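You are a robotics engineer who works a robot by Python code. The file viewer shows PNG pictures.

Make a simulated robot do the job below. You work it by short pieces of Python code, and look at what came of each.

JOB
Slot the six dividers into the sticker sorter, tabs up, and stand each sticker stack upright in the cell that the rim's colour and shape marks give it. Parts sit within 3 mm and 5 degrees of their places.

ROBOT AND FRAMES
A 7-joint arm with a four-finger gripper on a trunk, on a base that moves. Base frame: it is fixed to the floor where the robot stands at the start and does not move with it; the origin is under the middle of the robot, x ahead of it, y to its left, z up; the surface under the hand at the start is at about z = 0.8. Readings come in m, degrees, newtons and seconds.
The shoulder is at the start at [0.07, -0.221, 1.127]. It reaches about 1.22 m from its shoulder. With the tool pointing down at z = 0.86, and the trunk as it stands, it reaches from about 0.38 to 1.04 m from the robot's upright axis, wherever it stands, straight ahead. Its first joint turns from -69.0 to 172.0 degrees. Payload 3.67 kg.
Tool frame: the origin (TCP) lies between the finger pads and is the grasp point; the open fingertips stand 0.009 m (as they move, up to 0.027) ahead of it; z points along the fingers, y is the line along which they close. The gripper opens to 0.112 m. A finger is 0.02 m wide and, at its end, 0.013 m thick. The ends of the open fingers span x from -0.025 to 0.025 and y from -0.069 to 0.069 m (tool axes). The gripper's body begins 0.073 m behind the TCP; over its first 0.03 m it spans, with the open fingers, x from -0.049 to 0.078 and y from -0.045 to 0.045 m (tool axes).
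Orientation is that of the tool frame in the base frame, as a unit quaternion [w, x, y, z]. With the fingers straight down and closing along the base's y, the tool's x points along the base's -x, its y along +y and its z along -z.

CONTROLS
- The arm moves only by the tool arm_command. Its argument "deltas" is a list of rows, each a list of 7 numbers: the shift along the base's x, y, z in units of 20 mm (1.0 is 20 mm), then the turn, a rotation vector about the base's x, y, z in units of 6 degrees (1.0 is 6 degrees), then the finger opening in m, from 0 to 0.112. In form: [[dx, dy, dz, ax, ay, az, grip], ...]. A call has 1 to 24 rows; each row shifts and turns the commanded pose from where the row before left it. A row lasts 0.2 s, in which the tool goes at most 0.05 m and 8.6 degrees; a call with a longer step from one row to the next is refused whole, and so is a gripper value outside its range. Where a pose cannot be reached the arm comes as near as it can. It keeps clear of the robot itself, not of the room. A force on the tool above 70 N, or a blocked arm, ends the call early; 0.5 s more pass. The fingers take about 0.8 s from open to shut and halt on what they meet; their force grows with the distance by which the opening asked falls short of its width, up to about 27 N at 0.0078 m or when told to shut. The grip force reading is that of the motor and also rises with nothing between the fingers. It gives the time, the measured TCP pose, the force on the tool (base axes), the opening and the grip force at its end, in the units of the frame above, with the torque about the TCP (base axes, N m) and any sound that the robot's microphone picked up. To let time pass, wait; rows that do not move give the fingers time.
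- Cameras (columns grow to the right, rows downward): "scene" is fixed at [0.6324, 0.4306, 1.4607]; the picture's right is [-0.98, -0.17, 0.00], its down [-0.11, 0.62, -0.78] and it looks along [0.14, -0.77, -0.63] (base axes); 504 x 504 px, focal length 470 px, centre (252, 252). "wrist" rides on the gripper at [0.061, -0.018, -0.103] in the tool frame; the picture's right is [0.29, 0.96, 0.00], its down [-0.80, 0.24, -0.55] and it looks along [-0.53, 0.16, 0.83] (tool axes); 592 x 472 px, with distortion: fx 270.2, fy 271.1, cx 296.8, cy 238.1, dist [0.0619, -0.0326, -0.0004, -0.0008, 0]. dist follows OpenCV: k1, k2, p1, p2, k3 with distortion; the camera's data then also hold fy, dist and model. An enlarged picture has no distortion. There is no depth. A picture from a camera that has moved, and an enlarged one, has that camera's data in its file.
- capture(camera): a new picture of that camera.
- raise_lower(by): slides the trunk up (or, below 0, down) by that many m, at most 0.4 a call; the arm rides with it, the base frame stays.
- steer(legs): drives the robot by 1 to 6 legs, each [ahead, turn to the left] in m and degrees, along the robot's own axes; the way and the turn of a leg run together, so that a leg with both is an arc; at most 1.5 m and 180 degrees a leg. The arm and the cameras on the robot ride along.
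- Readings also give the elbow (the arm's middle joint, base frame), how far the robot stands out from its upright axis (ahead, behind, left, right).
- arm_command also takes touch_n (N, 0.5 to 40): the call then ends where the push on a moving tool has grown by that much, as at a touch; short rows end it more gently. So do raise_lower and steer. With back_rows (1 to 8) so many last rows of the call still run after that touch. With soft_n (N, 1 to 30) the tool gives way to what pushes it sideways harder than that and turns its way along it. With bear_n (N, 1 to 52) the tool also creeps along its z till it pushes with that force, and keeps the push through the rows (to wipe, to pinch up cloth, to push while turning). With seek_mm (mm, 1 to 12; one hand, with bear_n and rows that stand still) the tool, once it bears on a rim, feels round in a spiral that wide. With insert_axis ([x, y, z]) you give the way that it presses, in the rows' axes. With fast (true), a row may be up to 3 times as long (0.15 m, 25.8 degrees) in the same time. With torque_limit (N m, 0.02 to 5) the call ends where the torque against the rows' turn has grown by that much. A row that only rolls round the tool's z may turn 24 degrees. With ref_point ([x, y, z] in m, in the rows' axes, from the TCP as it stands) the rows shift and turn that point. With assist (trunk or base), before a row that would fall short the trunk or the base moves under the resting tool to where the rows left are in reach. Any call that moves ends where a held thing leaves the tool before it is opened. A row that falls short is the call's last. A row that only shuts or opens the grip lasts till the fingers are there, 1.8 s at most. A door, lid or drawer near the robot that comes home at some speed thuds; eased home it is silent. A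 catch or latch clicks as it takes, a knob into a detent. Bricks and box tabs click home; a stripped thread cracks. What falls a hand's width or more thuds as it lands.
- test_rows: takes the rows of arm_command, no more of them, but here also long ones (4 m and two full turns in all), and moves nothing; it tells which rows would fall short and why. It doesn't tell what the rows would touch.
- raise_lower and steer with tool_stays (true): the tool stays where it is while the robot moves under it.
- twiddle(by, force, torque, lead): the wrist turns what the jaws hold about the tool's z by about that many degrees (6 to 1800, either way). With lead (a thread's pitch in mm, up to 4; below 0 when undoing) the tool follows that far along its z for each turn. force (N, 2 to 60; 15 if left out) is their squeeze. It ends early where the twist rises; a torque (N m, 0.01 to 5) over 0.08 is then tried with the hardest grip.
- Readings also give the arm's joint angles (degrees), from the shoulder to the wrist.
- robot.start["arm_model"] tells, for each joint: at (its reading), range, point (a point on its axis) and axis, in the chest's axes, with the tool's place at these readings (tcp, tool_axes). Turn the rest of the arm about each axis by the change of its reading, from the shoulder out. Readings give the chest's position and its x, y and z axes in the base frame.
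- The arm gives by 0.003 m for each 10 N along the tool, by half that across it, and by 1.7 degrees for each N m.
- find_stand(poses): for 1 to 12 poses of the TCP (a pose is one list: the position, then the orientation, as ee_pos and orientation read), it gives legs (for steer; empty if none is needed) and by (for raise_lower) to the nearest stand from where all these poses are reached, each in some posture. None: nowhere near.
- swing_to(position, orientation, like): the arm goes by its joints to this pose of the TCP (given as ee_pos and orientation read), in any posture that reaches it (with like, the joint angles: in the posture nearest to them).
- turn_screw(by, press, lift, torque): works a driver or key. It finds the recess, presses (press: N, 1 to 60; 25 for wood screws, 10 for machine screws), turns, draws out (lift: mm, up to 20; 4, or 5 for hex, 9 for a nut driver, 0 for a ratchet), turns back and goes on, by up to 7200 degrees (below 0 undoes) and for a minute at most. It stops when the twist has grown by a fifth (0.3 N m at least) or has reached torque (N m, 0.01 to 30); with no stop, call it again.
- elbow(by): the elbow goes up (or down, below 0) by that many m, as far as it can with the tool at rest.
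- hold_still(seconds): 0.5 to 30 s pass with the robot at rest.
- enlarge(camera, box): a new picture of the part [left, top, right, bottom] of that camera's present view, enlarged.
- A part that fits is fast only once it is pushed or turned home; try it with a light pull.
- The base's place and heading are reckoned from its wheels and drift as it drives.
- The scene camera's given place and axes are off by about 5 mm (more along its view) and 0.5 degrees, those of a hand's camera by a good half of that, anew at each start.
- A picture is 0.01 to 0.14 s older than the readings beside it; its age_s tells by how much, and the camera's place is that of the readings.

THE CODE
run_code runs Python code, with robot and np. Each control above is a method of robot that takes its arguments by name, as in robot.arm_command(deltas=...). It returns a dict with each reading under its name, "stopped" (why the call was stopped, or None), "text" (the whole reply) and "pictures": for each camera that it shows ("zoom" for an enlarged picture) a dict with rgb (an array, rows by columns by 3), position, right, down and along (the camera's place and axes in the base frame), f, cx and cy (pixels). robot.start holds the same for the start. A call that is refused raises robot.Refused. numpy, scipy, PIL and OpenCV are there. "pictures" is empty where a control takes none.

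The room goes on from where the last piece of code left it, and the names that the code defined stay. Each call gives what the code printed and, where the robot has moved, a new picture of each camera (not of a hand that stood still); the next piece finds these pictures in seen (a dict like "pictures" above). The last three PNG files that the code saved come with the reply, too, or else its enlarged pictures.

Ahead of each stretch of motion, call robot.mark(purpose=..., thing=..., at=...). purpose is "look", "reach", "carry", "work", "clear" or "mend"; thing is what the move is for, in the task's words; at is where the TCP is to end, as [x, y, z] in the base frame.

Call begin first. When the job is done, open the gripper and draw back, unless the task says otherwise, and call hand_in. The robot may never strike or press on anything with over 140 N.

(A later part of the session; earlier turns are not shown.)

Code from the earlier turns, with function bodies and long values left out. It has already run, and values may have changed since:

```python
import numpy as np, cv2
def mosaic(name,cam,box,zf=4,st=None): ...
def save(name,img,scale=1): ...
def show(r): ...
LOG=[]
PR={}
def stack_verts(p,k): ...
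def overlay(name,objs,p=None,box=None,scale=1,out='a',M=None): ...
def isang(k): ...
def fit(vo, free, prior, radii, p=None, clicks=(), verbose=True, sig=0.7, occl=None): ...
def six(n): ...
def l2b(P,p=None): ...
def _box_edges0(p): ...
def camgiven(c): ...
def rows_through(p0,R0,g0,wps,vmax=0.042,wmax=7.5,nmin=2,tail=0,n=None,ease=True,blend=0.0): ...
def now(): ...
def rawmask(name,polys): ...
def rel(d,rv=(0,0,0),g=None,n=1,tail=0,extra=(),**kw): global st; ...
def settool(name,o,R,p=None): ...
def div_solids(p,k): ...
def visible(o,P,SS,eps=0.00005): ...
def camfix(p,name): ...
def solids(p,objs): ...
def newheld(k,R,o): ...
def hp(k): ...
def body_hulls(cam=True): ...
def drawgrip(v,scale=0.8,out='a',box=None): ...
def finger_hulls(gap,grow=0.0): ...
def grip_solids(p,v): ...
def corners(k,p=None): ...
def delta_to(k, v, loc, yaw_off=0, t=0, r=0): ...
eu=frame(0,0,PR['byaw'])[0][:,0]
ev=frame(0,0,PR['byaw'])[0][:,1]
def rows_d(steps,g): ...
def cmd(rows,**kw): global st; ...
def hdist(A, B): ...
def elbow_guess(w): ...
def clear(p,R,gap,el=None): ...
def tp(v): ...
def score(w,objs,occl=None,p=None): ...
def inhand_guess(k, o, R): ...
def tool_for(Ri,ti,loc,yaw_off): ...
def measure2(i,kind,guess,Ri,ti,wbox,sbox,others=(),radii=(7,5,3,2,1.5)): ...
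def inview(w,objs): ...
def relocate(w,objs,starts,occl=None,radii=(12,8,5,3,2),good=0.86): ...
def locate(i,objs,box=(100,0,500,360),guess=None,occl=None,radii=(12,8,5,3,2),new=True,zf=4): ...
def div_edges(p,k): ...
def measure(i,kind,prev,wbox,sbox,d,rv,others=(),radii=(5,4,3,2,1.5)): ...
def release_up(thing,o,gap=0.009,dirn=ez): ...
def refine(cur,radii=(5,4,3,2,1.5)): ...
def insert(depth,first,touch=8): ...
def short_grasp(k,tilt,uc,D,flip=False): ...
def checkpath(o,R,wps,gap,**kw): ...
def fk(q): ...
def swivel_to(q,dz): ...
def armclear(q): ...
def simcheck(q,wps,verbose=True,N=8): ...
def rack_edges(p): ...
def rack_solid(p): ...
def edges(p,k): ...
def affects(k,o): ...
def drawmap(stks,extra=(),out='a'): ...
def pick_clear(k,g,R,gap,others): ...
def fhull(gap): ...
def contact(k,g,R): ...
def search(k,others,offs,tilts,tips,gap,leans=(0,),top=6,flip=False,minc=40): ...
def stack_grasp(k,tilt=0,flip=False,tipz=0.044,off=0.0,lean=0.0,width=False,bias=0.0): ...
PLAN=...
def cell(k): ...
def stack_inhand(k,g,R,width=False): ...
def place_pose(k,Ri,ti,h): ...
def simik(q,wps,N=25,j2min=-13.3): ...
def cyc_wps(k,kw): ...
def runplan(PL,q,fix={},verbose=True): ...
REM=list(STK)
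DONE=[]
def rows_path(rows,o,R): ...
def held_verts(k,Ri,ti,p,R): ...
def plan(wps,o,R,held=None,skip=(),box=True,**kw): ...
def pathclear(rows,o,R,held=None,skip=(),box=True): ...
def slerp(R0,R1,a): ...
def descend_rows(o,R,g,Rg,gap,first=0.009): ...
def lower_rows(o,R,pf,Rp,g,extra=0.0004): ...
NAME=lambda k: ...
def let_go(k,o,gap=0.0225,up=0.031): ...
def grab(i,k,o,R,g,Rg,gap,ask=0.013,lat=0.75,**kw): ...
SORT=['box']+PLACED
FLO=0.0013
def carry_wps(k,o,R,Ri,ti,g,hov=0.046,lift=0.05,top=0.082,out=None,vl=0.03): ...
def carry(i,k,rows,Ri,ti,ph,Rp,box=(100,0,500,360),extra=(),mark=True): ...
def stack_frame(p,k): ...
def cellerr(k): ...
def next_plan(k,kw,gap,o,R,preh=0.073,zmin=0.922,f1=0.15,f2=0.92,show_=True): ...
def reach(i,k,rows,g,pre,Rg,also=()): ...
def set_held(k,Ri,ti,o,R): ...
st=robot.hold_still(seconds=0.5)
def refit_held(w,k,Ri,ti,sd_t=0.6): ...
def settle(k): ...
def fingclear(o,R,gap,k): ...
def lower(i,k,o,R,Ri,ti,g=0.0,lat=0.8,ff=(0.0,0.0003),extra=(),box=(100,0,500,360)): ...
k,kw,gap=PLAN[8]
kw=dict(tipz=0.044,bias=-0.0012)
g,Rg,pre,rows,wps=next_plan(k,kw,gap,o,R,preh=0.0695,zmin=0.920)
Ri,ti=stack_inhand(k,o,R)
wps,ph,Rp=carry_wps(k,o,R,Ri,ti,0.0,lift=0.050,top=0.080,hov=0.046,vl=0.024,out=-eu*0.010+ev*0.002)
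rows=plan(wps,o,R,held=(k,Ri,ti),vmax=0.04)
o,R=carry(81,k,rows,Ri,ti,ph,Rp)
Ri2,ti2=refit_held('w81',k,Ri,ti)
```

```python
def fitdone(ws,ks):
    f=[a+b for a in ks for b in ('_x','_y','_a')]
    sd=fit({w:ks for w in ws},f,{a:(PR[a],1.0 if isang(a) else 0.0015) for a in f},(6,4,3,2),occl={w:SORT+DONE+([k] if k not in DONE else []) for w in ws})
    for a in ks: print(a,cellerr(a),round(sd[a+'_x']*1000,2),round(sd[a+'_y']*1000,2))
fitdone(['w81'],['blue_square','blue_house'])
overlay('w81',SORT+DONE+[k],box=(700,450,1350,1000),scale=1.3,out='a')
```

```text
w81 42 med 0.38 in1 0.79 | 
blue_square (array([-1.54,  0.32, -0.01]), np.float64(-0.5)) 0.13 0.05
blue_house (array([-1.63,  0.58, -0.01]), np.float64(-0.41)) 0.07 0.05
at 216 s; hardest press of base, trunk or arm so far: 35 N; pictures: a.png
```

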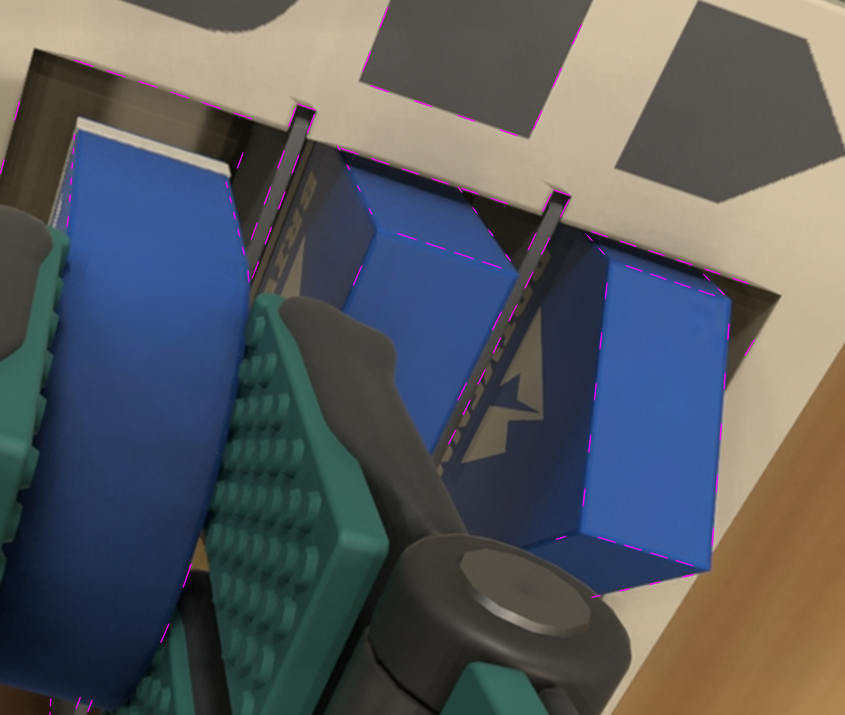

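```python
ti=ti+(ti2-ti)*[0.7,0.5,0.7]
o,R=lower(82,k,o,R,Ri,ti,ff=(0.0,0.0004),lat=0.8)
overlay('w82',SORT+DONE+[k],scale=0.5,out='a')
```

```text
t 219.0 pos [0.6716, -0.0678, 0.8818] ypr [-80.59   0.22   0.26] F [-1.0, -0.7, 0.7] T [-0.09, 0.05, 0.04] gap 0.0178 gf 26.4 stop stopped in row 6: the force on the tool changed by as much as was asked; the commanded pose now lies on the row's line, as far along as the tool got
   j [147.9, -11.6, 13.2, 125.7, 7.7, -20.3, 90.6] base [0.0986, -0.0002, 0.0] chest [0.102, -0.0006, 1.1274] []
w82 inliers (158, 193) tool [ 0.6713 -0.0666  0.8809] [-80.65   0.31   0.17] vs reading [-0.3  1.2 -0.9]
   vs plan [-0.89  0.58  0.27] [ 0.29 -0.12 -0.12]
   stack vs cell (array([-0.58,  1.04,  0.27]), np.float64(-0.12)) [(1.8, 'blue_square'), (8.3, 'yellow_square'), (37.8, 'blue_house')]
at 219 s; hardest press of base, trunk or arm so far: 35 N; pictures: scene, wrist, a.png
```

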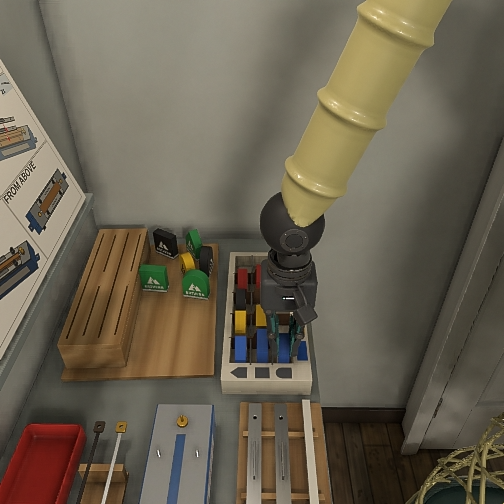

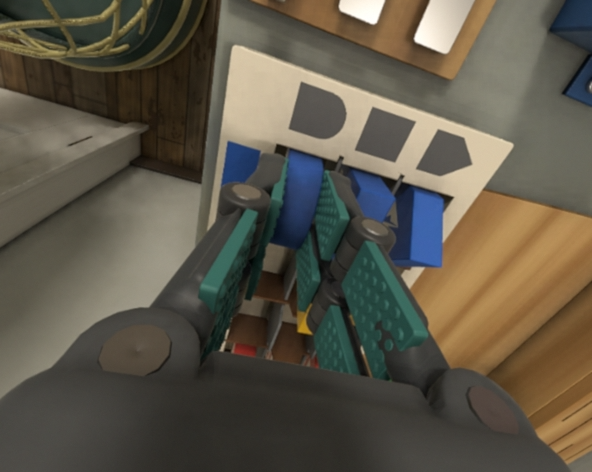

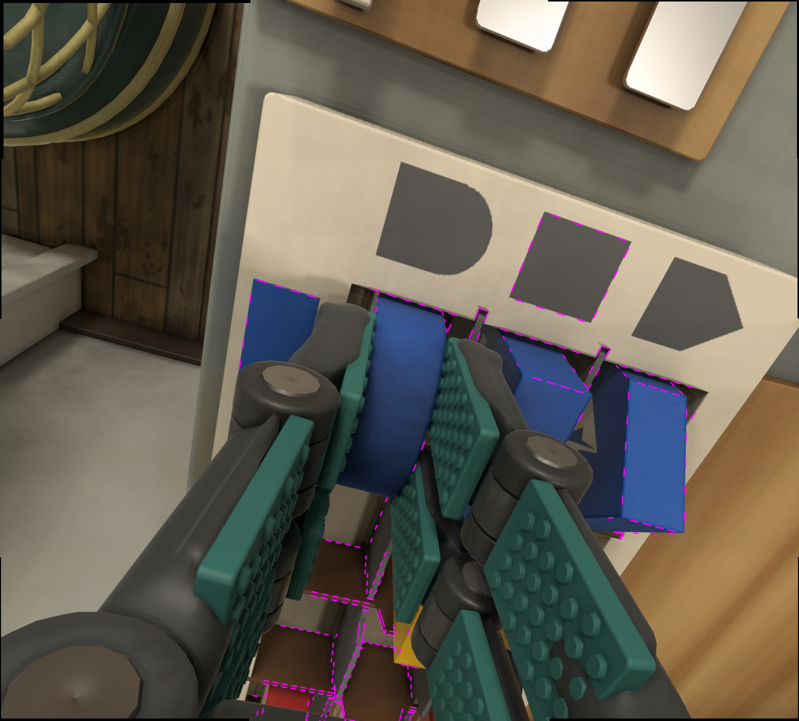

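```python
settle(k); o=let_go(k,o,gap=0.0218,up=0.033)
q0=np.array(st['joint angles'])
q=runplan(PLAN[9:],q0)
drawmap(REM,[],'a')
```

```text
t 220.7 pos [0.6716, -0.0683, 0.9144] ypr [-80.75   0.14   0.34] F [0.5, 0.2, 0.2] T [0.04, -0.02, 0.0] gap 0.0216 gf 0.1 stop None
   j [151.6, -11.1, 13.5, 125.7, 7.9, -24.0, 90.4] base [0.0986, -0.0002, 0.0] chest [0.102, -0.0008, 1.1274] []
green_square   tightest ('elbow-sidewall', 38) elbow y -0.34 -0.141 joint margin 14.9 j 2 end [147.   5.  -3. 119.  -4. -29.  79.]
        elbow end [ 0.482 -0.265  1.544]
black_square   tightest ('elbow-sidewall', 5) elbow y -0.372 -0.188 joint margin 17.7 j 1 end [148.  -3.   5. 121.   0. -27.  86.]
        elbow end [ 0.475 -0.191  1.55 ]
green_house   tightest ('elbow-sidewall', 31) elbow y -0.348 -0.211 joint margin 21.4 j 1 end [145.   5.  -3. 113.  -5. -31.  80.]
        elbow end [ 0.499 -0.269  1.53 ]
black_round   tightest ('ball-sidewall', 85) elbow y -0.269 -0.207 joint margin 15.4 j 1 end [150.  -1.   3. 126.  -1. -25.  85.]
        elbow end [ 0.461 -0.209  1.561]
yellow_round   tightest ('elbow-sidewall', 89) elbow y -0.291 -0.155 joint margin 14.7 j 1 end [151.  -6.   9. 126.   2. -24.  89.]
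        elbow end [ 0.453 -0.16   1.562]
green_round   tightest ('elbow-sidewall', 36) elbow y -0.349 -0.182 joint margin 16.3 j 1 end [150.   6.  -5. 123.  -7. -26.  80.]
        elbow end [ 0.465 -0.282  1.554]
at 221 s; hardest press of base, trunk or arm so far: 35 N; pictures: scene, wrist, a.png
```

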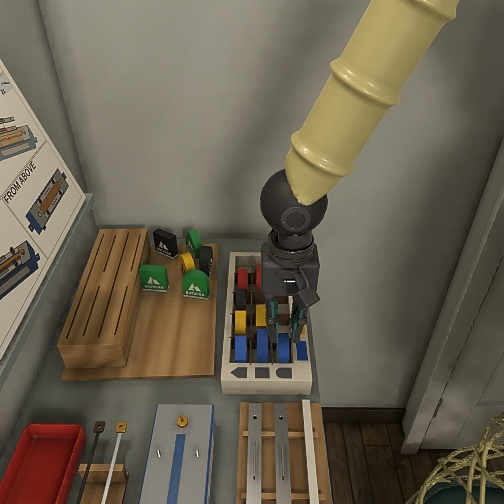

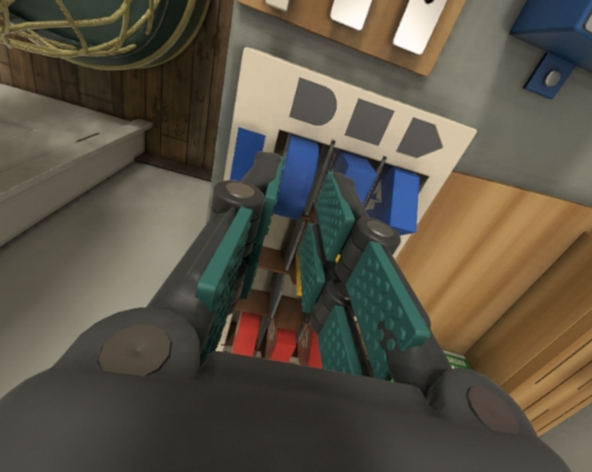

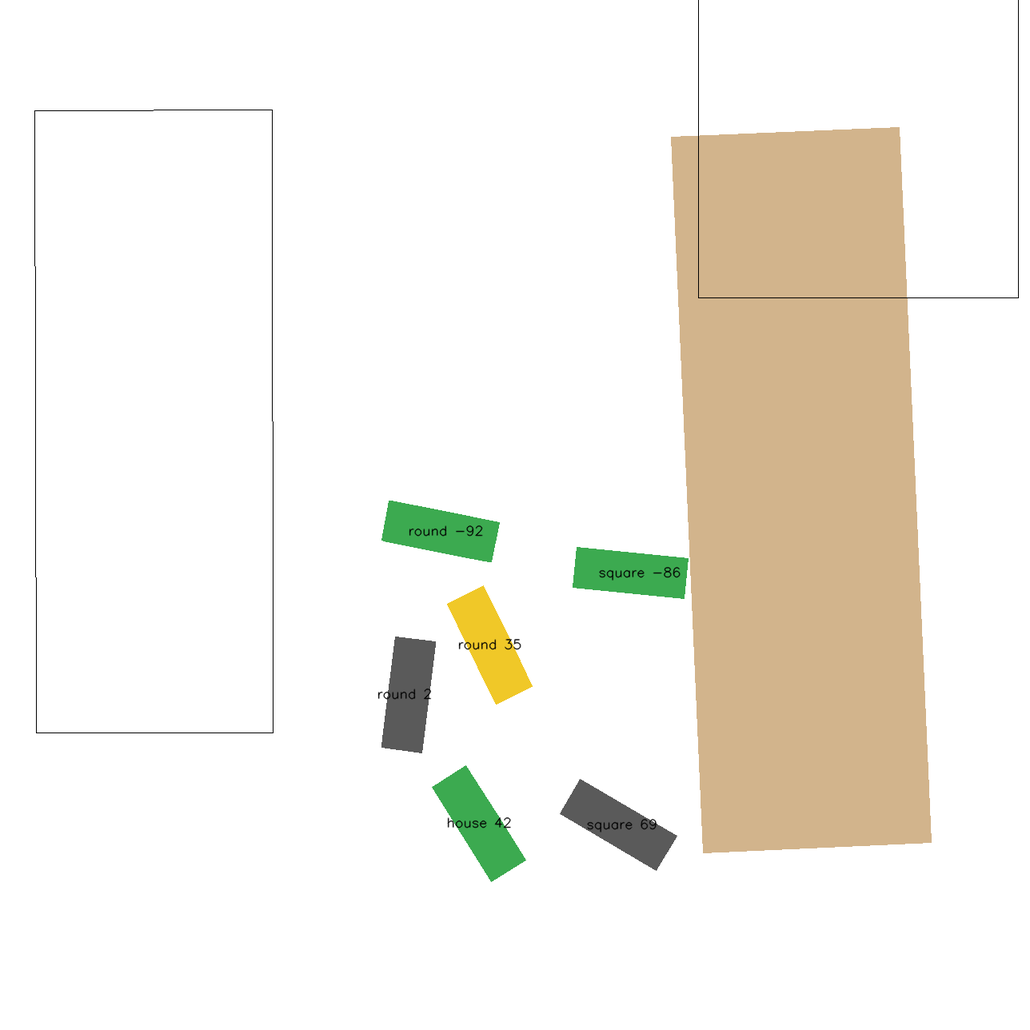

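```python
k,kw,gap=PLAN[9]; kw=dict(off=-0.008,tipz=0.0425,flip=True)
g,Rg,pre,rows,wps=next_plan(k,kw,gap,o,R,preh=0.072,zmin=0.920)
q1,c1,_=simcheck(st['joint angles'],wps,verbose=False); assert c1>30
o,R=reach(83,k,rows,g,pre,Rg)
overlay('w83',REM+['rack'],scale=0.6,out='a')
qn=np.array(st['joint angles']); print(armclear(qn))
for dz in (0.02,0.03,0.2):
    q2=swivel_to(qn,dz); print(dz,(fk(q2)[3][3]).round(3),q2.round(0))
```

```text
rows 14 max step 33.4 7.9 [(('fing', 'rack'), (14.6, 13.0)), (('fing', 'green_square'), (18.6, 14.0)), (('fing', 'blue_round'), (19.2, 0.5)), (('fing', 'yellow_house'), (19.2, 4.5))]
  tightest ('elbow-sidewall', 39) elbow y -0.336 -0.117 joint margin 12.3 j 2 end [130.  14.  18.  88. -31. -48.  19.]
  pick [('rack', 6.0), ('yellow_round', 19.0), ('green_round', 28.4)] [128, 209]
t 224.0 pos [0.9384, -0.2055, 0.9091] ypr [ 3.9  -0.    0.11] F [-0.3, -0.9, -0.2] T [0.01, 0.02, -0.02] gap 0.0277 gf 0.1 stop None
   j [129.9, 13.8, 17.9, 88.6, -30.6, -48.1, 19.0] base [0.0986, -0.0002, 0.0] chest [0.102, -0.0007, 1.1274] []
[0.585, -0.3344, 1.4285]
w83 inliers (103, 139) tool [ 0.9393 -0.2042  0.9075] [3.96 0.15 0.13] vs reading [ 0.9  1.3 -1.6]
   vs plan [-0.53  0.6  -0.08] [ 0.12  0.16 -0.01]
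('elbow-sidewall', 41)
0.02 [ 0.582 -0.263  1.446] [132.   5.   8.  89. -13. -45.   7.]
0.03 [ 0.581 -0.212  1.45 ] [132.  -1.   1.  89.   0. -44.  -3.]
0.2 [ 0.581 -0.212  1.45 ] [132.  -1.   1.  89.   0. -44.  -3.]
at 224 s; hardest press of base, trunk or arm so far: 35 N; pictures: scene, wrist, a.png
```

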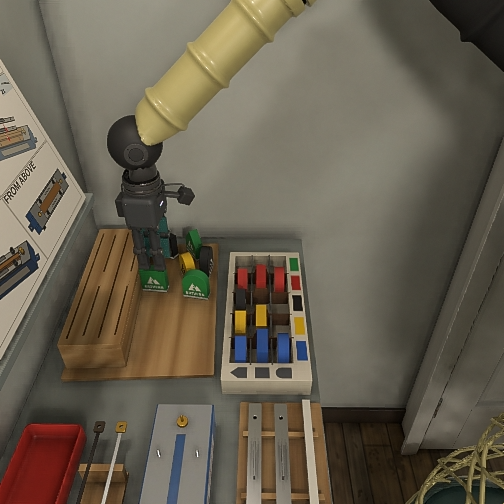

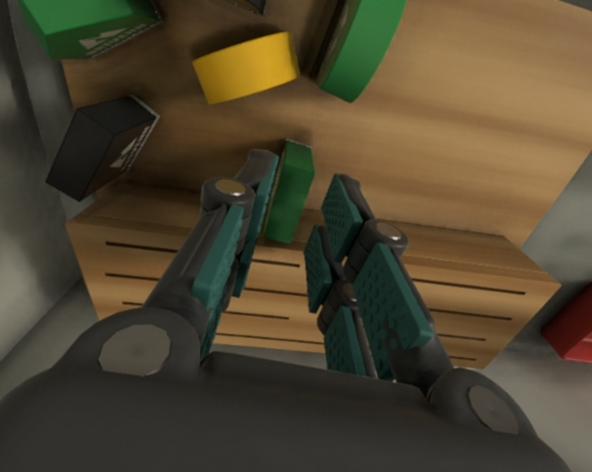

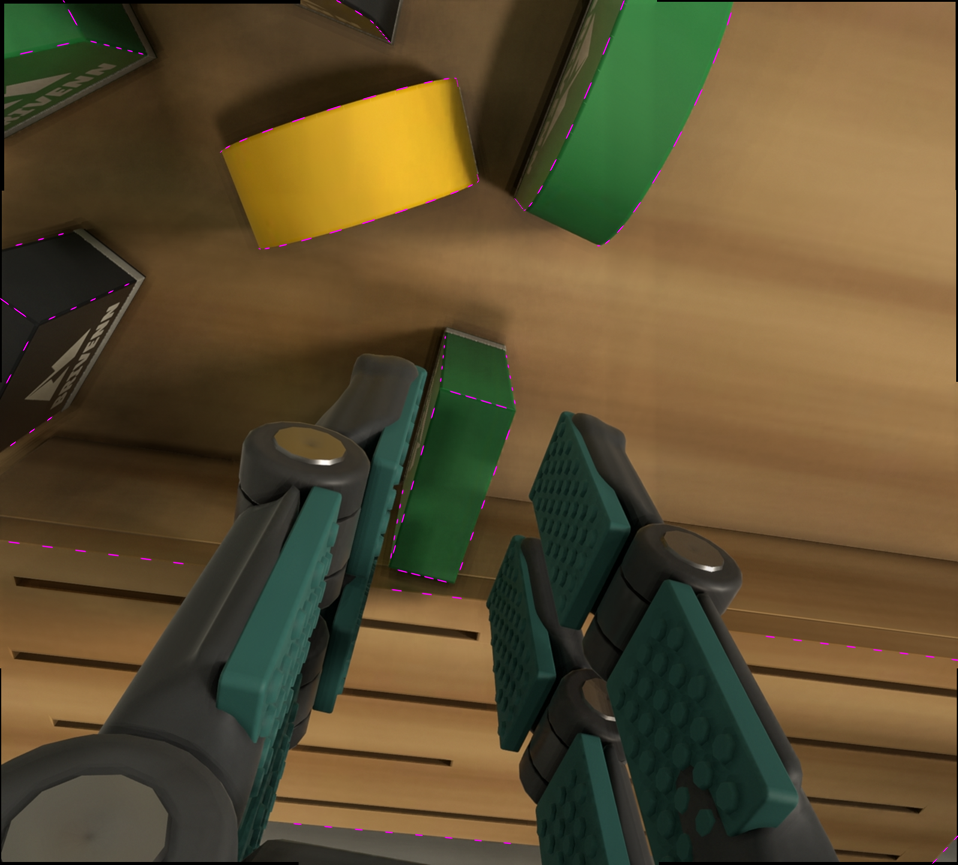

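```python
def nominal_verts(k):
    p=dict(PR); c=l2b(cell(k)); p[k+'_x'],p[k+'_y'],p[k+'_a'],p[k+'_z']=c[0],c[1],PR['byaw'],PR['zt']; p.pop(k+'_rx',None); return stack_verts(p,k)
def place_clear(k,kw,future=(),dv=0.0):
    g,R_=stack_grasp(k,**kw); Ri,ti=stack_inhand(k,g,R_); pf,Rp=place_pose(k,Ri,ti,FLO); pf=pf+ev*dv
    H=[h@Rp.as_matrix().T+pf for gp in (0.018,0.022) for h in fhull(gp)]
    B={x:stack_verts(PR,x) for x in DONE}; B.update({x:nominal_verts(x) for x in future})
    return sorted([(float(round(min(hdist(A,b) for A in H)*1000,1)),x) for x,b in B.items() if np.linalg.norm(b.mean(0)[:2]-pf[:2])<0.08])[:3]
def both(k,kw,gap,gone,dv=0.0):
    g,R_=stack_grasp(k,**kw); print(k,kw,'\n   pick',pick_clear(k,g,R_,gap,[x for x in REM if x!=k and x not in gone])[:2],contact(k,g,R_),'place',place_clear(k,kw,gone,dv))
for off in (-0.008,-0.005,-0.004): both('green_square',dict(off=off,tipz=0.0425,flip=True),0.028,[],dv=-0.0005)
for off in (0.006,0.003): both('black_square',dict(off=off,tipz=0.043),0.026,['green_square'])
both('green_house',dict(tipz=0.042),0.028,['green_square','black_square'])
gone=['green_square','black_square','green_house']
both('black_round',dict(off=-0.014,tipz=0.044,bias=-0.001),0.025,gone)
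for off in (0,-0.005,-0.008,-0.011,-0.014): both('yellow_round',dict(off=off,tipz=0.044,bias=0.0008),0.0255,gone)
for off in (0,0.004,0.008): both('green_round',dict(off=off,tipz=0.044,flip=True),0.0255,gone)
```

```text
green_square {'off': -0.008, 'tipz': 0.0425, 'flip': True} 
   pick [('rack', 6.0), ('yellow_round', 19.0)] [128, 209] place [(0.0, 'red_square'), (3.2, 'red_round'), (7.0, 'red_house')]
green_square {'off': -0.005, 'tipz': 0.0425, 'flip': True} 
   pick [('rack', 3.0), ('yellow_round', 21.5)] [161, 209] place [(1.8, 'red_square'), (4.2, 'red_round'), (9.2, 'red_house')]
green_square {'off': -0.004, 'tipz': 0.0425, 'flip': True} 
   pick [('rack', 2.0), ('yellow_round', 22.4)] [171, 209] place [(2.8, 'red_square'), (4.8, 'red_round'), (9.9, 'red_house')]
black_square {'off': 0.006, 'tipz': 0.043} 
   pick [('green_house', 6.3), ('rack', 6.8)] [143, 200] place [(0.0, 'yellow_square'), (2.9, 'black_house'), (7.8, 'yellow_house')]
black_square {'off': 0.003, 'tipz': 0.043} 
   pick [('rack', 4.3), ('green_house', 8.4)] [174, 200] place [(2.4, 'yellow_square'), (2.9, 'black_house'), (8.2, 'red_square')]
green_house {'tipz': 0.042} 
   pick [('yellow_round', 18.7), ('black_round', 19.0)] [97, 97] place [(2.9, 'green_square'), (6.8, 'red_square'), (10.8, 'red_house')]
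black_round {'off': -0.014, 'tipz': 0.044, 'bias': -0.001} 
   pick [('yellow_round', 6.6), ('green_round', 52.4)] [279, 13] place [(0.0, 'red_round'), (2.9, 'black_square'), (3.3, 'red_square')]
yellow_round {'off': 0, 'tipz': 0.044, 'bias': 0.0008} 
   pick [('black_round', 0.0), ('green_round', 9.5)] [172, 172] place [(3.0, 'yellow_square'), (6.2, 'blue_square'), (6.4, 'black_square')]
yellow_round {'off': -0.005, 'tipz': 0.044, 'bias': 0.0008} 
   pick [('black_round', 0.0), ('green_round', 14.3)] [236, 103] place [(3.0, 'black_square'), (3.0, 'yellow_square'), (11.2, 'blue_square')]
yellow_round {'off': -0.008, 'tipz': 0.044, 'bias': 0.0008} 
   pick [('black_round', 0.0), ('green_round', 17.2)] [259, 67] place [(2.9, 'black_square'), (3.0, 'yellow_square'), (14.2, 'blue_square')]
yellow_round {'off': -0.011, 'tipz': 0.044, 'bias': 0.0008} 
   pick [('black_round', 0.0), ('green_round', 20.1)] [273, 36] place [(2.9, 'black_square'), (3.0, 'yellow_square'), (17.2, 'blue_square')]
yellow_round {'off': -0.014, 'tipz': 0.044, 'bias': 0.0008} 
   pick [('black_round', 0.0), ('green_round', 23.1)] [279, 13] place [(2.9, 'black_square'), (3.0, 'yellow_square'), (20.2, 'blue_square')]
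green_round {'off': 0, 'tipz': 0.044, 'flip': True} 
   pick [('yellow_round', 0.0), ('black_round', 24.5)] [172, 172] place [(2.9, 'green_square'), (7.1, 'red_square'), (7.5, 'red_round')]
green_round {'off': 0.004, 'tipz': 0.044, 'flip': True} 
   pick [('yellow_round', 0.0), ('black_round', 24.5)] [226, 116] place [(2.9, 'green_square'), (10.8, 'red_square'), (11.2, 'red_round')]
green_round {'off': 0.008, 'tipz': 0.044, 'flip': True} 
   pick [('yellow_round', 0.0), ('black_round', 24.6)] [259, 67] place [(2.9, 'green_square'), (14.7, 'red_square'), (14.8, 'red_round')]
at 224 s; hardest press of base, trunk or arm so far: 35 N; pictures: none, as the robot has not moved
```

```python
both('black_round',dict(off=-0.007,tipz=0.046,bias=-0.001),0.0235,gone)
st=robot.elbow(by=0.025); LOG.append({k_:v for k_,v in st.items() if k_!='pictures'}); show(st); print(st['elbow'])
kw=dict(off=-0.005,tipz=0.0428,flip=True); g,Rg=stack_grasp(k,**kw)
o,R=locate(84,REM+['rack'],guess=(o,R)); print((o-g)*1000)
PL3=[('green_square',kw,0.028),('black_square',dict(off=0.003,tipz=0.043),0.026),('green_house',dict(tipz=0.042),0.028),('black_round',dict(off=-0.007,tipz=0.046,bias=-0.001),0.0235),('yellow_round',dict(tipz=0.043),0.026),('green_round',dict(tipz=0.043,flip=True),0.028)]
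q=runplan(PL3,np.array(st['joint angles']))
overlay('w84',REM+['rack'],scale=0.5,out='a')
```

```text
black_round {'off': -0.007, 'tipz': 0.046, 'bias': -0.001} 
   pick [('yellow_round', 3.3), ('green_round', 45.4)] [214, 58] place [(2.9, 'black_square'), (3.3, 'red_square'), (3.7, 'red_round')]
t 224.9 pos [0.9383, -0.2037, 0.9083] ypr [3.78 0.   0.  ] F [-0.2, 0.1, -0.2] T [-0.03, 0.0, 0.01] gap 0.0277 gf 0.1 stop None
   j [131.8, 5.7, 8.3, 88.5, -14.1, -44.7, 7.5] base [0.0986, -0.0002, 0.0] chest [0.1016, 0.0019, 1.1278] []
[0.5803, -0.2662, 1.4458]
w84 inliers (102, 136) tool [ 0.9395 -0.2042  0.9072] [3.94 0.16 0.11] vs reading [ 1.2 -0.5 -1.1]
   vs plan [ 0.13  0.01 -0.36] [-0.02  0.01 -0.01]
[-3.4003  0.3984 28.7588]
green_square   tightest ('ball-shelf', 81) elbow y -0.27 -0.188 joint margin 18.7 j 2 end [146.  -3.  -9. 119.  16. -29.  60.]
        elbow end [ 0.49  -0.196  1.539]
black_square   tightest ('body-sidewall', 34) elbow y -0.302 -0.117 joint margin 11.3 j 2 end [149. -11.  -1. 121.  21. -29.  67.]
        elbow end [ 0.469 -0.122  1.543]
green_house   tightest ('body-sidewall', 38) elbow y -0.274 -0.14 joint margin 13.9 j 2 end [144.  -4.  -9. 113.  16. -32.  62.]
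        elbow end [ 0.507 -0.194  1.525]
black_round   tightest ('ball-sidewall', 91) elbow y -0.192 -0.128 joint margin 12.6 j 2 end [151. -10.  -1. 126.  21. -26.  66.]
        elbow end [ 0.454 -0.135  1.557]
yellow_round   tightest ('body-sidewall', 120) elbow y -0.212 -0.099 joint margin 9.7 j 2 end [152. -13.   5. 126.  21. -26.  72.]
        elbow end [ 0.442 -0.101  1.556]
green_round   tightest ('body-shelf', 102) elbow y -0.279 -0.121 joint margin 12.3 j 2 end [149.  -1.  -9. 123.  12. -26.  62.]
        elbow end [ 0.473 -0.219  1.552]
at 225 s; hardest press of base, trunk or arm so far: 35 N; pictures: scene, wrist, a.png
```

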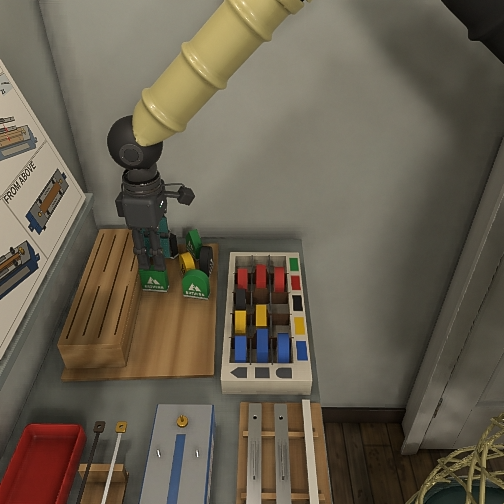

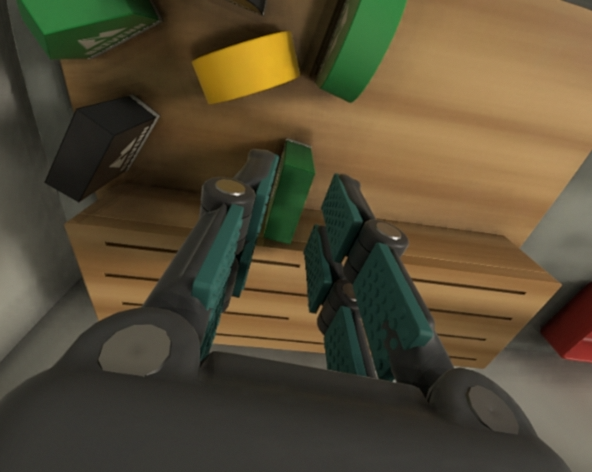

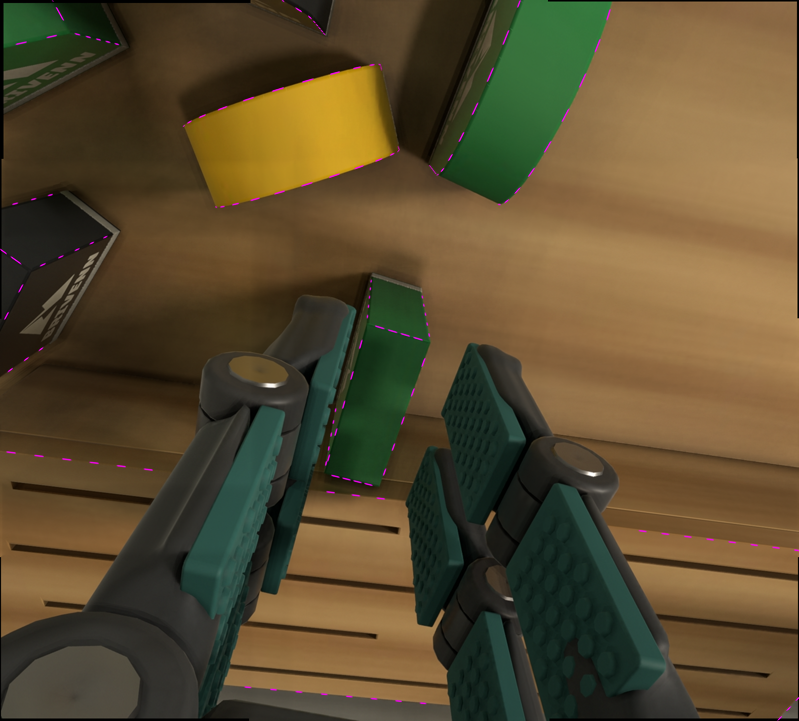

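```python
o,R=grab(85,k,o,R,g,Rg,gap,ask=0.0,lat=1.0)
Ri,ti=stack_inhand(k,o,R); print(ti*1000)
set_held(k,Ri,ti,o,R)
overlay('w85',REM+['rack'],scale=0.5,out='a')
wps,ph,Rp=carry_wps(k,o,R,Ri,ti,0.0,lift=0.066,top=0.080,hov=0.060,vl=0.024,out=-eu*0.010)
rows=plan(wps,o,R,held=(k,Ri,ti),vmax=0.04); print(np.array(rows).round(2))
```

```text
t 227.0 pos [0.9436, -0.2078, 0.878] ypr [ 3.9  -0.35  0.22] F [0.0, -1.0, 0.5] T [-0.02, -0.01, 0.01] gap 0.018 gf 26.8 stop None
   j [129.4, 5.6, 8.1, 88.0, -14.3, -42.4, 7.5] base [0.0986, -0.0002, 0.0] chest [0.1019, -0.0002, 1.1268] []
w85 inliers (45, 56) tool [ 0.9439 -0.2061  0.878 ] [ 3.96 -0.41  0.21] vs reading [ 0.3  1.7 -0. ]
   vs plan [ 1.05 -1.47 -0.42] [ 0.24 -0.4  -0.01]
[-3.2702  0.4    67.615 ]
  rows 18 max step 22.6 7.6 [(('held', 'rack'), (1.9, 0.5)), (('fing', 'rack'), (3.6, 0.5)), (('held', 'red_square'), (7.6, 17.0)), (('held', 'yellow_round'), (19.0, 7.5))]
  tightest ('ball-shelf', 82) elbow y -0.273 -0.186 joint margin 18.5 j 2 end [148.  -4. -10. 118.  16. -31.  61.]
[[-0.08 -0.01  0.56  0.    0.    0.    0.  ]
 [-0.17 -0.03  1.11  0.    0.    0.    0.  ]
 [-0.17 -0.03  1.11  0.    0.    0.    0.  ]
 [-0.37 -0.12  1.06 -0.    0.   -0.33  0.  ]
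 [-0.78 -0.29  0.16 -0.    0.   -1.16  0.  ]
 [-0.83 -0.31 -0.   -0.    0.   -1.27  0.  ]
 [-0.83 -0.31 -0.   -0.    0.   -1.27  0.  ]
 [-0.83 -0.31 -0.   -0.    0.   -1.27  0.  ]
 [-0.83 -0.31 -0.   -0.    0.   -1.27  0.  ]
 [-0.83 -0.31 -0.   -0.    0.   -1.27  0.  ]
 [-0.83 -0.31 -0.   -0.    0.   -1.27  0.  ]
 [-0.83 -0.31 -0.   -0.    0.   -1.27  0.  ]
 [-0.83 -0.31 -0.   -0.    0.   -1.27  0.  ]
 [-0.83 -0.31 -0.   -0.    0.   -1.27  0.  ]
 [-0.71 -0.26 -0.19 -0.    0.   -0.96  0.  ]
 [-0.27 -0.1  -0.53 -0.    0.   -0.24  0.  ]
 [ 0.    0.   -0.33  0.    0.    0.    0.  ]
 [ 0.    0.    0.    0.    0.    0.    0.  ]]
at 227 s; hardest press of base, trunk or arm so far: 35 N; pictures: scene, wrist, a.png
```

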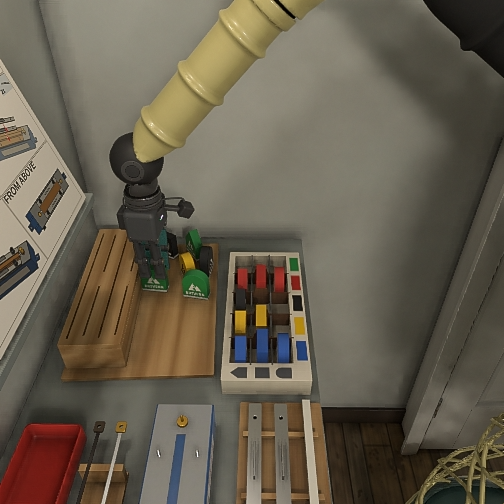

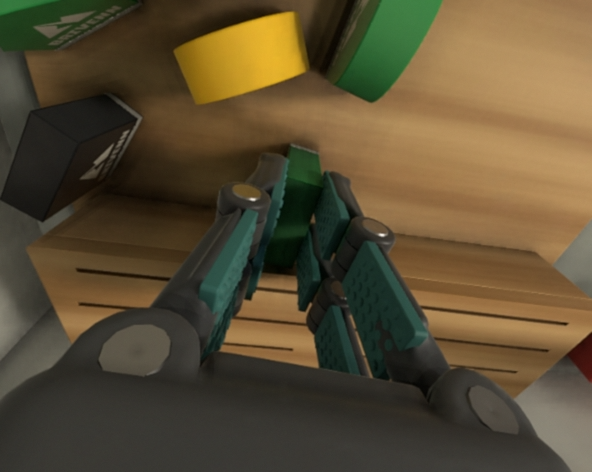

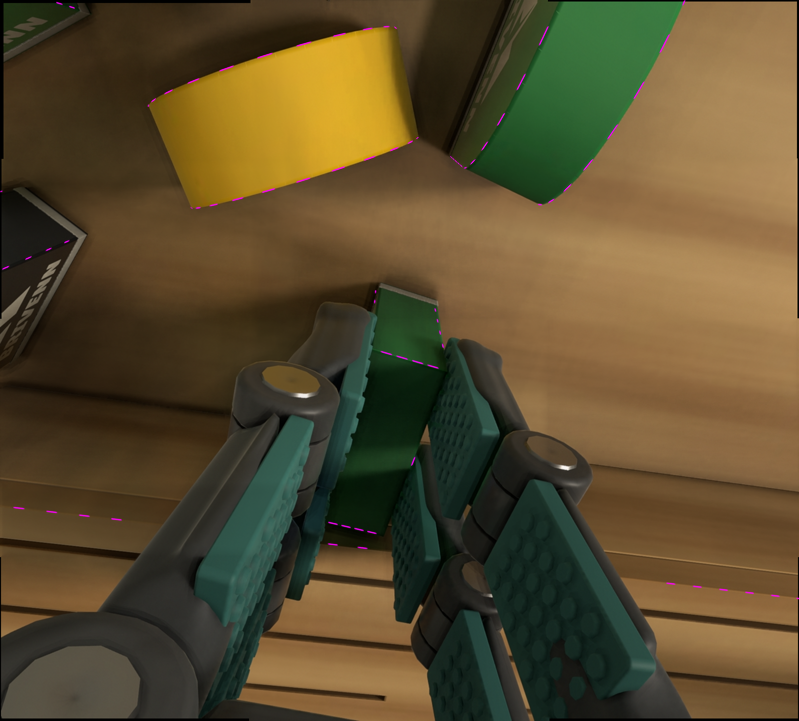

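```python
wps,ph,Rp=carry_wps(k,o,R,Ri,ti,0.0,lift=0.066,top=0.080,hov=0.050,vl=0.024,out=-eu*0.010)
rows=plan(wps,o,R,held=(k,Ri,ti),vmax=0.04)
o,R=carry(86,k,rows,Ri,ti,ph,Rp)
Ri2,ti2=refit_held('w86',k,Ri,ti)
overlay('w86',SORT+DONE+[k],scale=0.6,out='a')
```

```text
rows 18 max step 23.5 7.9 [(('held', 'rack'), (1.9, 0.5)), (('fing', 'rack'), (3.7, 0.5)), (('held', 'red_square'), (6.6, 16.5)), (('held', 'tabS'), (9.2, 17.0))]
  tightest ('ball-shelf', 82) elbow y -0.273 -0.186 joint margin 18.5 j 2 end [147.  -4. -10. 119.  16. -30.  61.]
t 230.8 pos [0.7432, -0.28, 0.9287] ypr [-80.43  -0.06  -0.25] F [-0.3, 0.5, 0.1] T [0.0, -0.01, 0.03] gap 0.018 gf 27.0 stop None
   j [147.2, -4.6, -9.8, 118.5, 17.4, -31.0, 59.4] base [0.0986, -0.0002, 0.0] chest [0.1018, -0.0002, 1.1268] []
[0.4819, -0.1862, 1.5463]
w86 inliers (214, 323) tool [ 0.7424 -0.278   0.9284] [-80.37  -0.11  -0.41] vs reading [-0.8  2.  -0.3]
   vs plan [-1.81  0.74  1.75] [0.23 0.45 0.15]
   stack vs cell [-2.13  1.38 51.73]
   in-hand change mm [ 0.08  0.14 -0.49] deg [-0.32  0.09  0.44] (13, 15)
at 231 s; hardest press of base, trunk or arm so far: 35 N; pictures: scene, wrist, a.png
```

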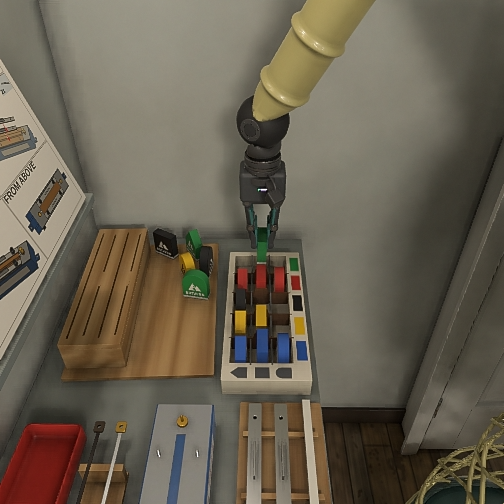

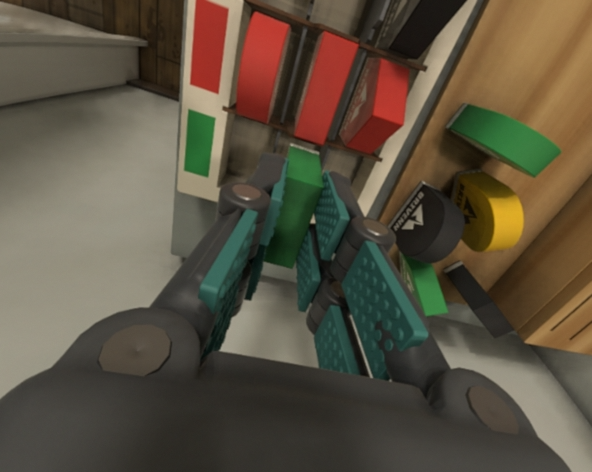

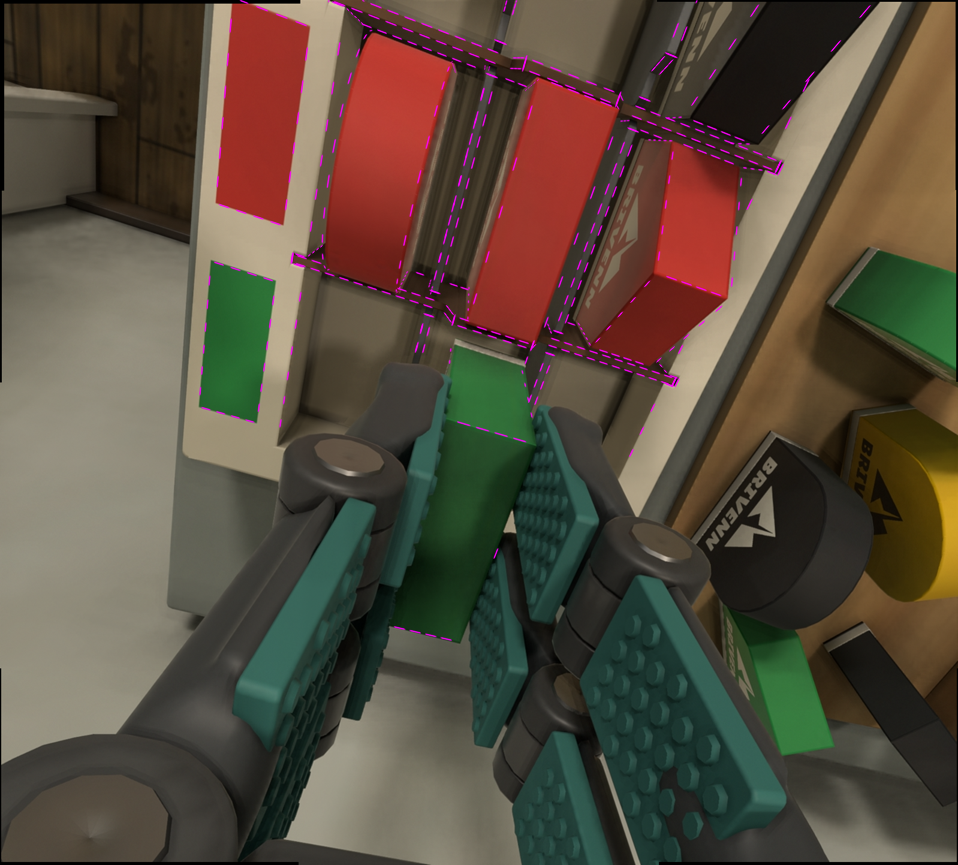

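```python
ti=ti+(ti2-ti)*[0.7,0.3,0.7]
o,R=lower(87,k,o,R,Ri,ti,ff=(0.0,0.0001),lat=0.95)
overlay('w87',SORT+DONE+[k],scale=0.5,out='a')
```

```text
t 233.8 pos [0.7441, -0.2804, 0.8777] ypr [-80.35  -0.57   0.03] F [0.1, 1.5, 0.9] T [0.03, 0.01, -0.02] gap 0.018 gf 27.0 stop stopped in row 6: the force on the tool changed by as much as was asked; the commanded pose now lies on the row's line, as far along as the tool got
   j [142.3, -3.6, -9.0, 118.3, 18.2, -25.5, 58.8] base [0.0986, -0.0002, 0.0] chest [0.1017, -0.0001, 1.1268] []
w87 inliers (125, 223) tool [ 0.7457 -0.2784  0.8784] [-80.32  -0.58   0.16] vs reading [1.6 2.  0.7]
   vs plan [1.55 0.41 0.76] [-0.14 -0.18  0.2 ]
   stack vs cell (array([ 1.79, -0.04,  0.78]), np.float64(0.2)) [(2.6, 'red_square'), (5.6, 'red_round'), (9.0, 'red_house')]
at 234 s; hardest press of base, trunk or arm so far: 35 N; pictures: scene, wrist, a.png
```

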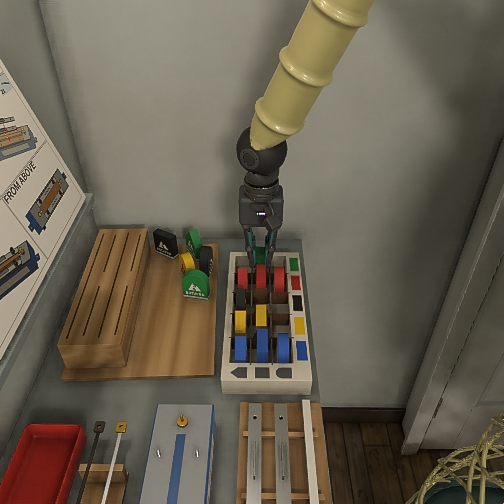

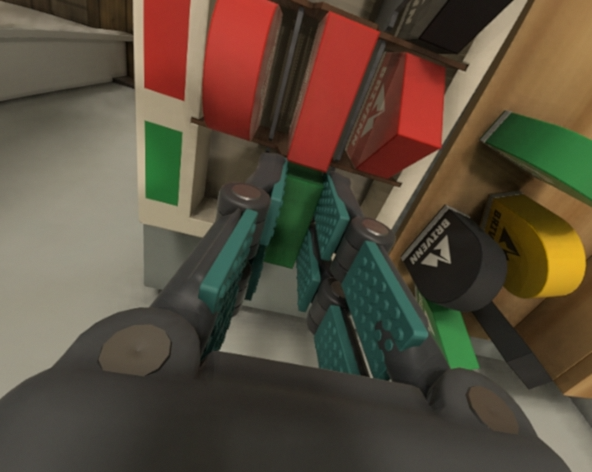

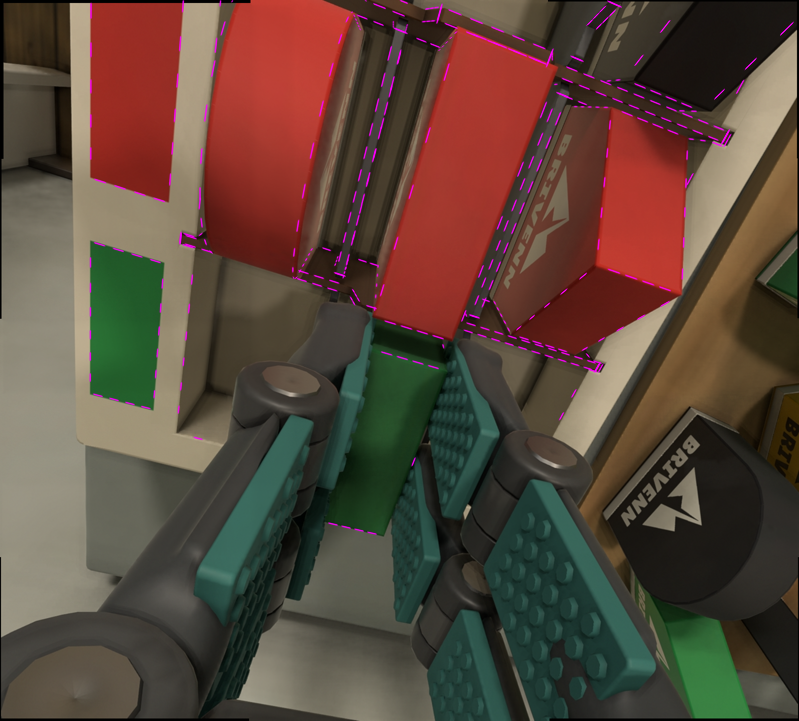

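```python
reds=['red_round','red_square','red_house','black_house']
f=[a+b for a in reds for b in ('_x','_y','_a')]
fit({'w86':SORT+reds,'w87':SORT+reds},f+six('w86')+six('w87'),{a:(PR[a],1.0 if isang(a) else 0.0015) for a in f},(6,4,3,2),occl={w:SORT+DONE+[k] for w in ('w86','w87')})
for a in reds: print(a,cellerr(a))
o,R=tp('w87'); set_held(k,Ri,ti,o,R); print(k,cellerr(k),score('w87',SORT+reds,SORT+DONE+[k]))
overlay('w87',SORT+DONE+[k],box=(100,250,1300,1150),scale=0.9,out='a')
c=mosaic('s_tmp','scene',[220,225,304,309],6,st); save('b',c['rgb'],1.6)
```

```text
w86 420 med 0.52 in1 0.72 | w87 311 med 0.67 in1 0.63 | 
red_round (array([-0.02, -0.96, -0.01]), np.float64(-0.16))
red_square (array([ 0.04,  0.73, -0.01]), np.float64(-0.45))
red_house (array([-0.42,  0.16, -0.01]), np.float64(-0.46))
black_house (array([ 0.73, -0.79, -0.01]), np.float64(0.66))
green_square (array([ 1.63, -0.14,  0.35]), np.float64(0.17)) (190, 334)
at 234 s; hardest press of base, trunk or arm so far: 35 N; pictures: a.png, b.png
```

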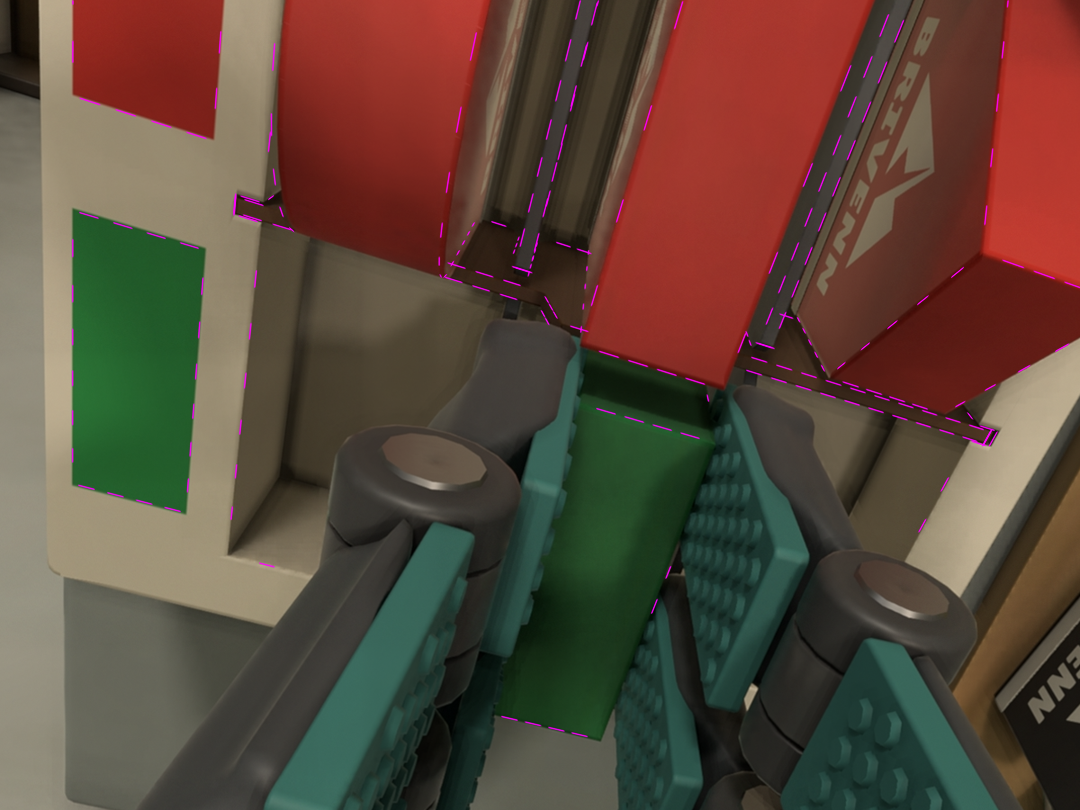

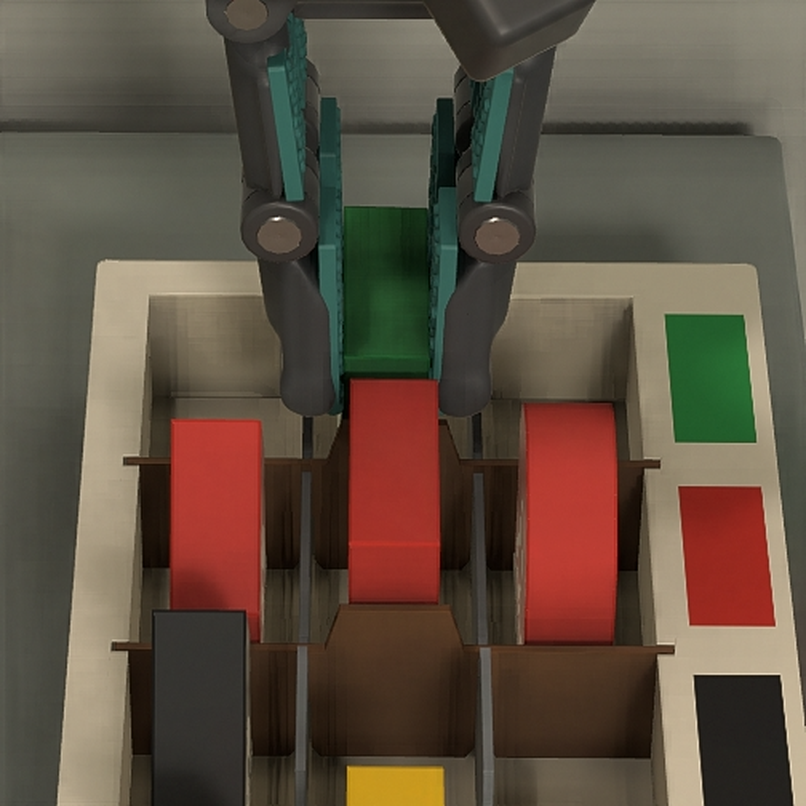

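```python
settle(k); o=let_go(k,o,gap=0.0222,up=0.035)
k,kw,gap=PL3[1]
g,Rg,pre,rows,wps=next_plan(k,kw,gap,o,R,preh=0.073,zmin=0.921)
q1,c1,_=simcheck(st['joint angles'],wps,verbose=False); assert c1>25
o,R=reach(88,k,rows,g,pre,Rg)
overlay('w88',REM+['rack'],scale=0.6,out='a')
```

```text
t 235.2 pos [0.7435, -0.2779, 0.9144] ypr [-80.35  -0.42   0.21] F [0.6, 0.5, 0.7] T [0.02, 0.03, -0.01] gap 0.0225 gf 0.1 stop None
   j [145.8, -4.5, -9.6, 118.6, 17.9, -28.9, 59.1] base [0.0986, -0.0002, 0.0] chest [0.1015, -0.0001, 1.1268] []
  rows 11 max step 29.3 7.5 [(('fing', 'rack'), (15.3, 10.0)), (('fing', 'green_house'), (18.2, 8.5)), (('fing', 'black_square'), (19.3, 11.0)), (('fing', 'black_round'), (23.6, 5.0))]
  tightest ('body-sidewall', 35) elbow y -0.295 -0.188 joint margin 18.6 j 2 end [131.   8.  -1.  84.  -6. -46.  19.]
  pick [('rack', 4.3), ('green_house', 8.4)] [174, 200]
t 237.6 pos [0.9581, -0.3164, 0.9076] ypr [-21.2    0.32  -0.18] F [0.5, -0.7, 0.3] T [-0.01, 0.02, 0.02] gap 0.0253 gf 0.0 stop None
   j [130.5, 7.8, -1.2, 83.9, -5.7, -46.7, 18.3] base [0.0986, -0.0002, 0.0] chest [0.102, -0.0004, 1.1268] []
[0.5859, -0.2929, 1.4321]
w88 inliers (101, 112) tool [ 0.9585 -0.3156  0.9075] [-21.28   0.41  -0.08] vs reading [ 0.4  0.8 -0.1]
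   vs plan [ 0.59 -0.57 -1.07] [ 0.08  0.41 -0.18]
at 238 s; hardest press of base, trunk or arm so far: 35 N; pictures: scene, wrist, a.png
```

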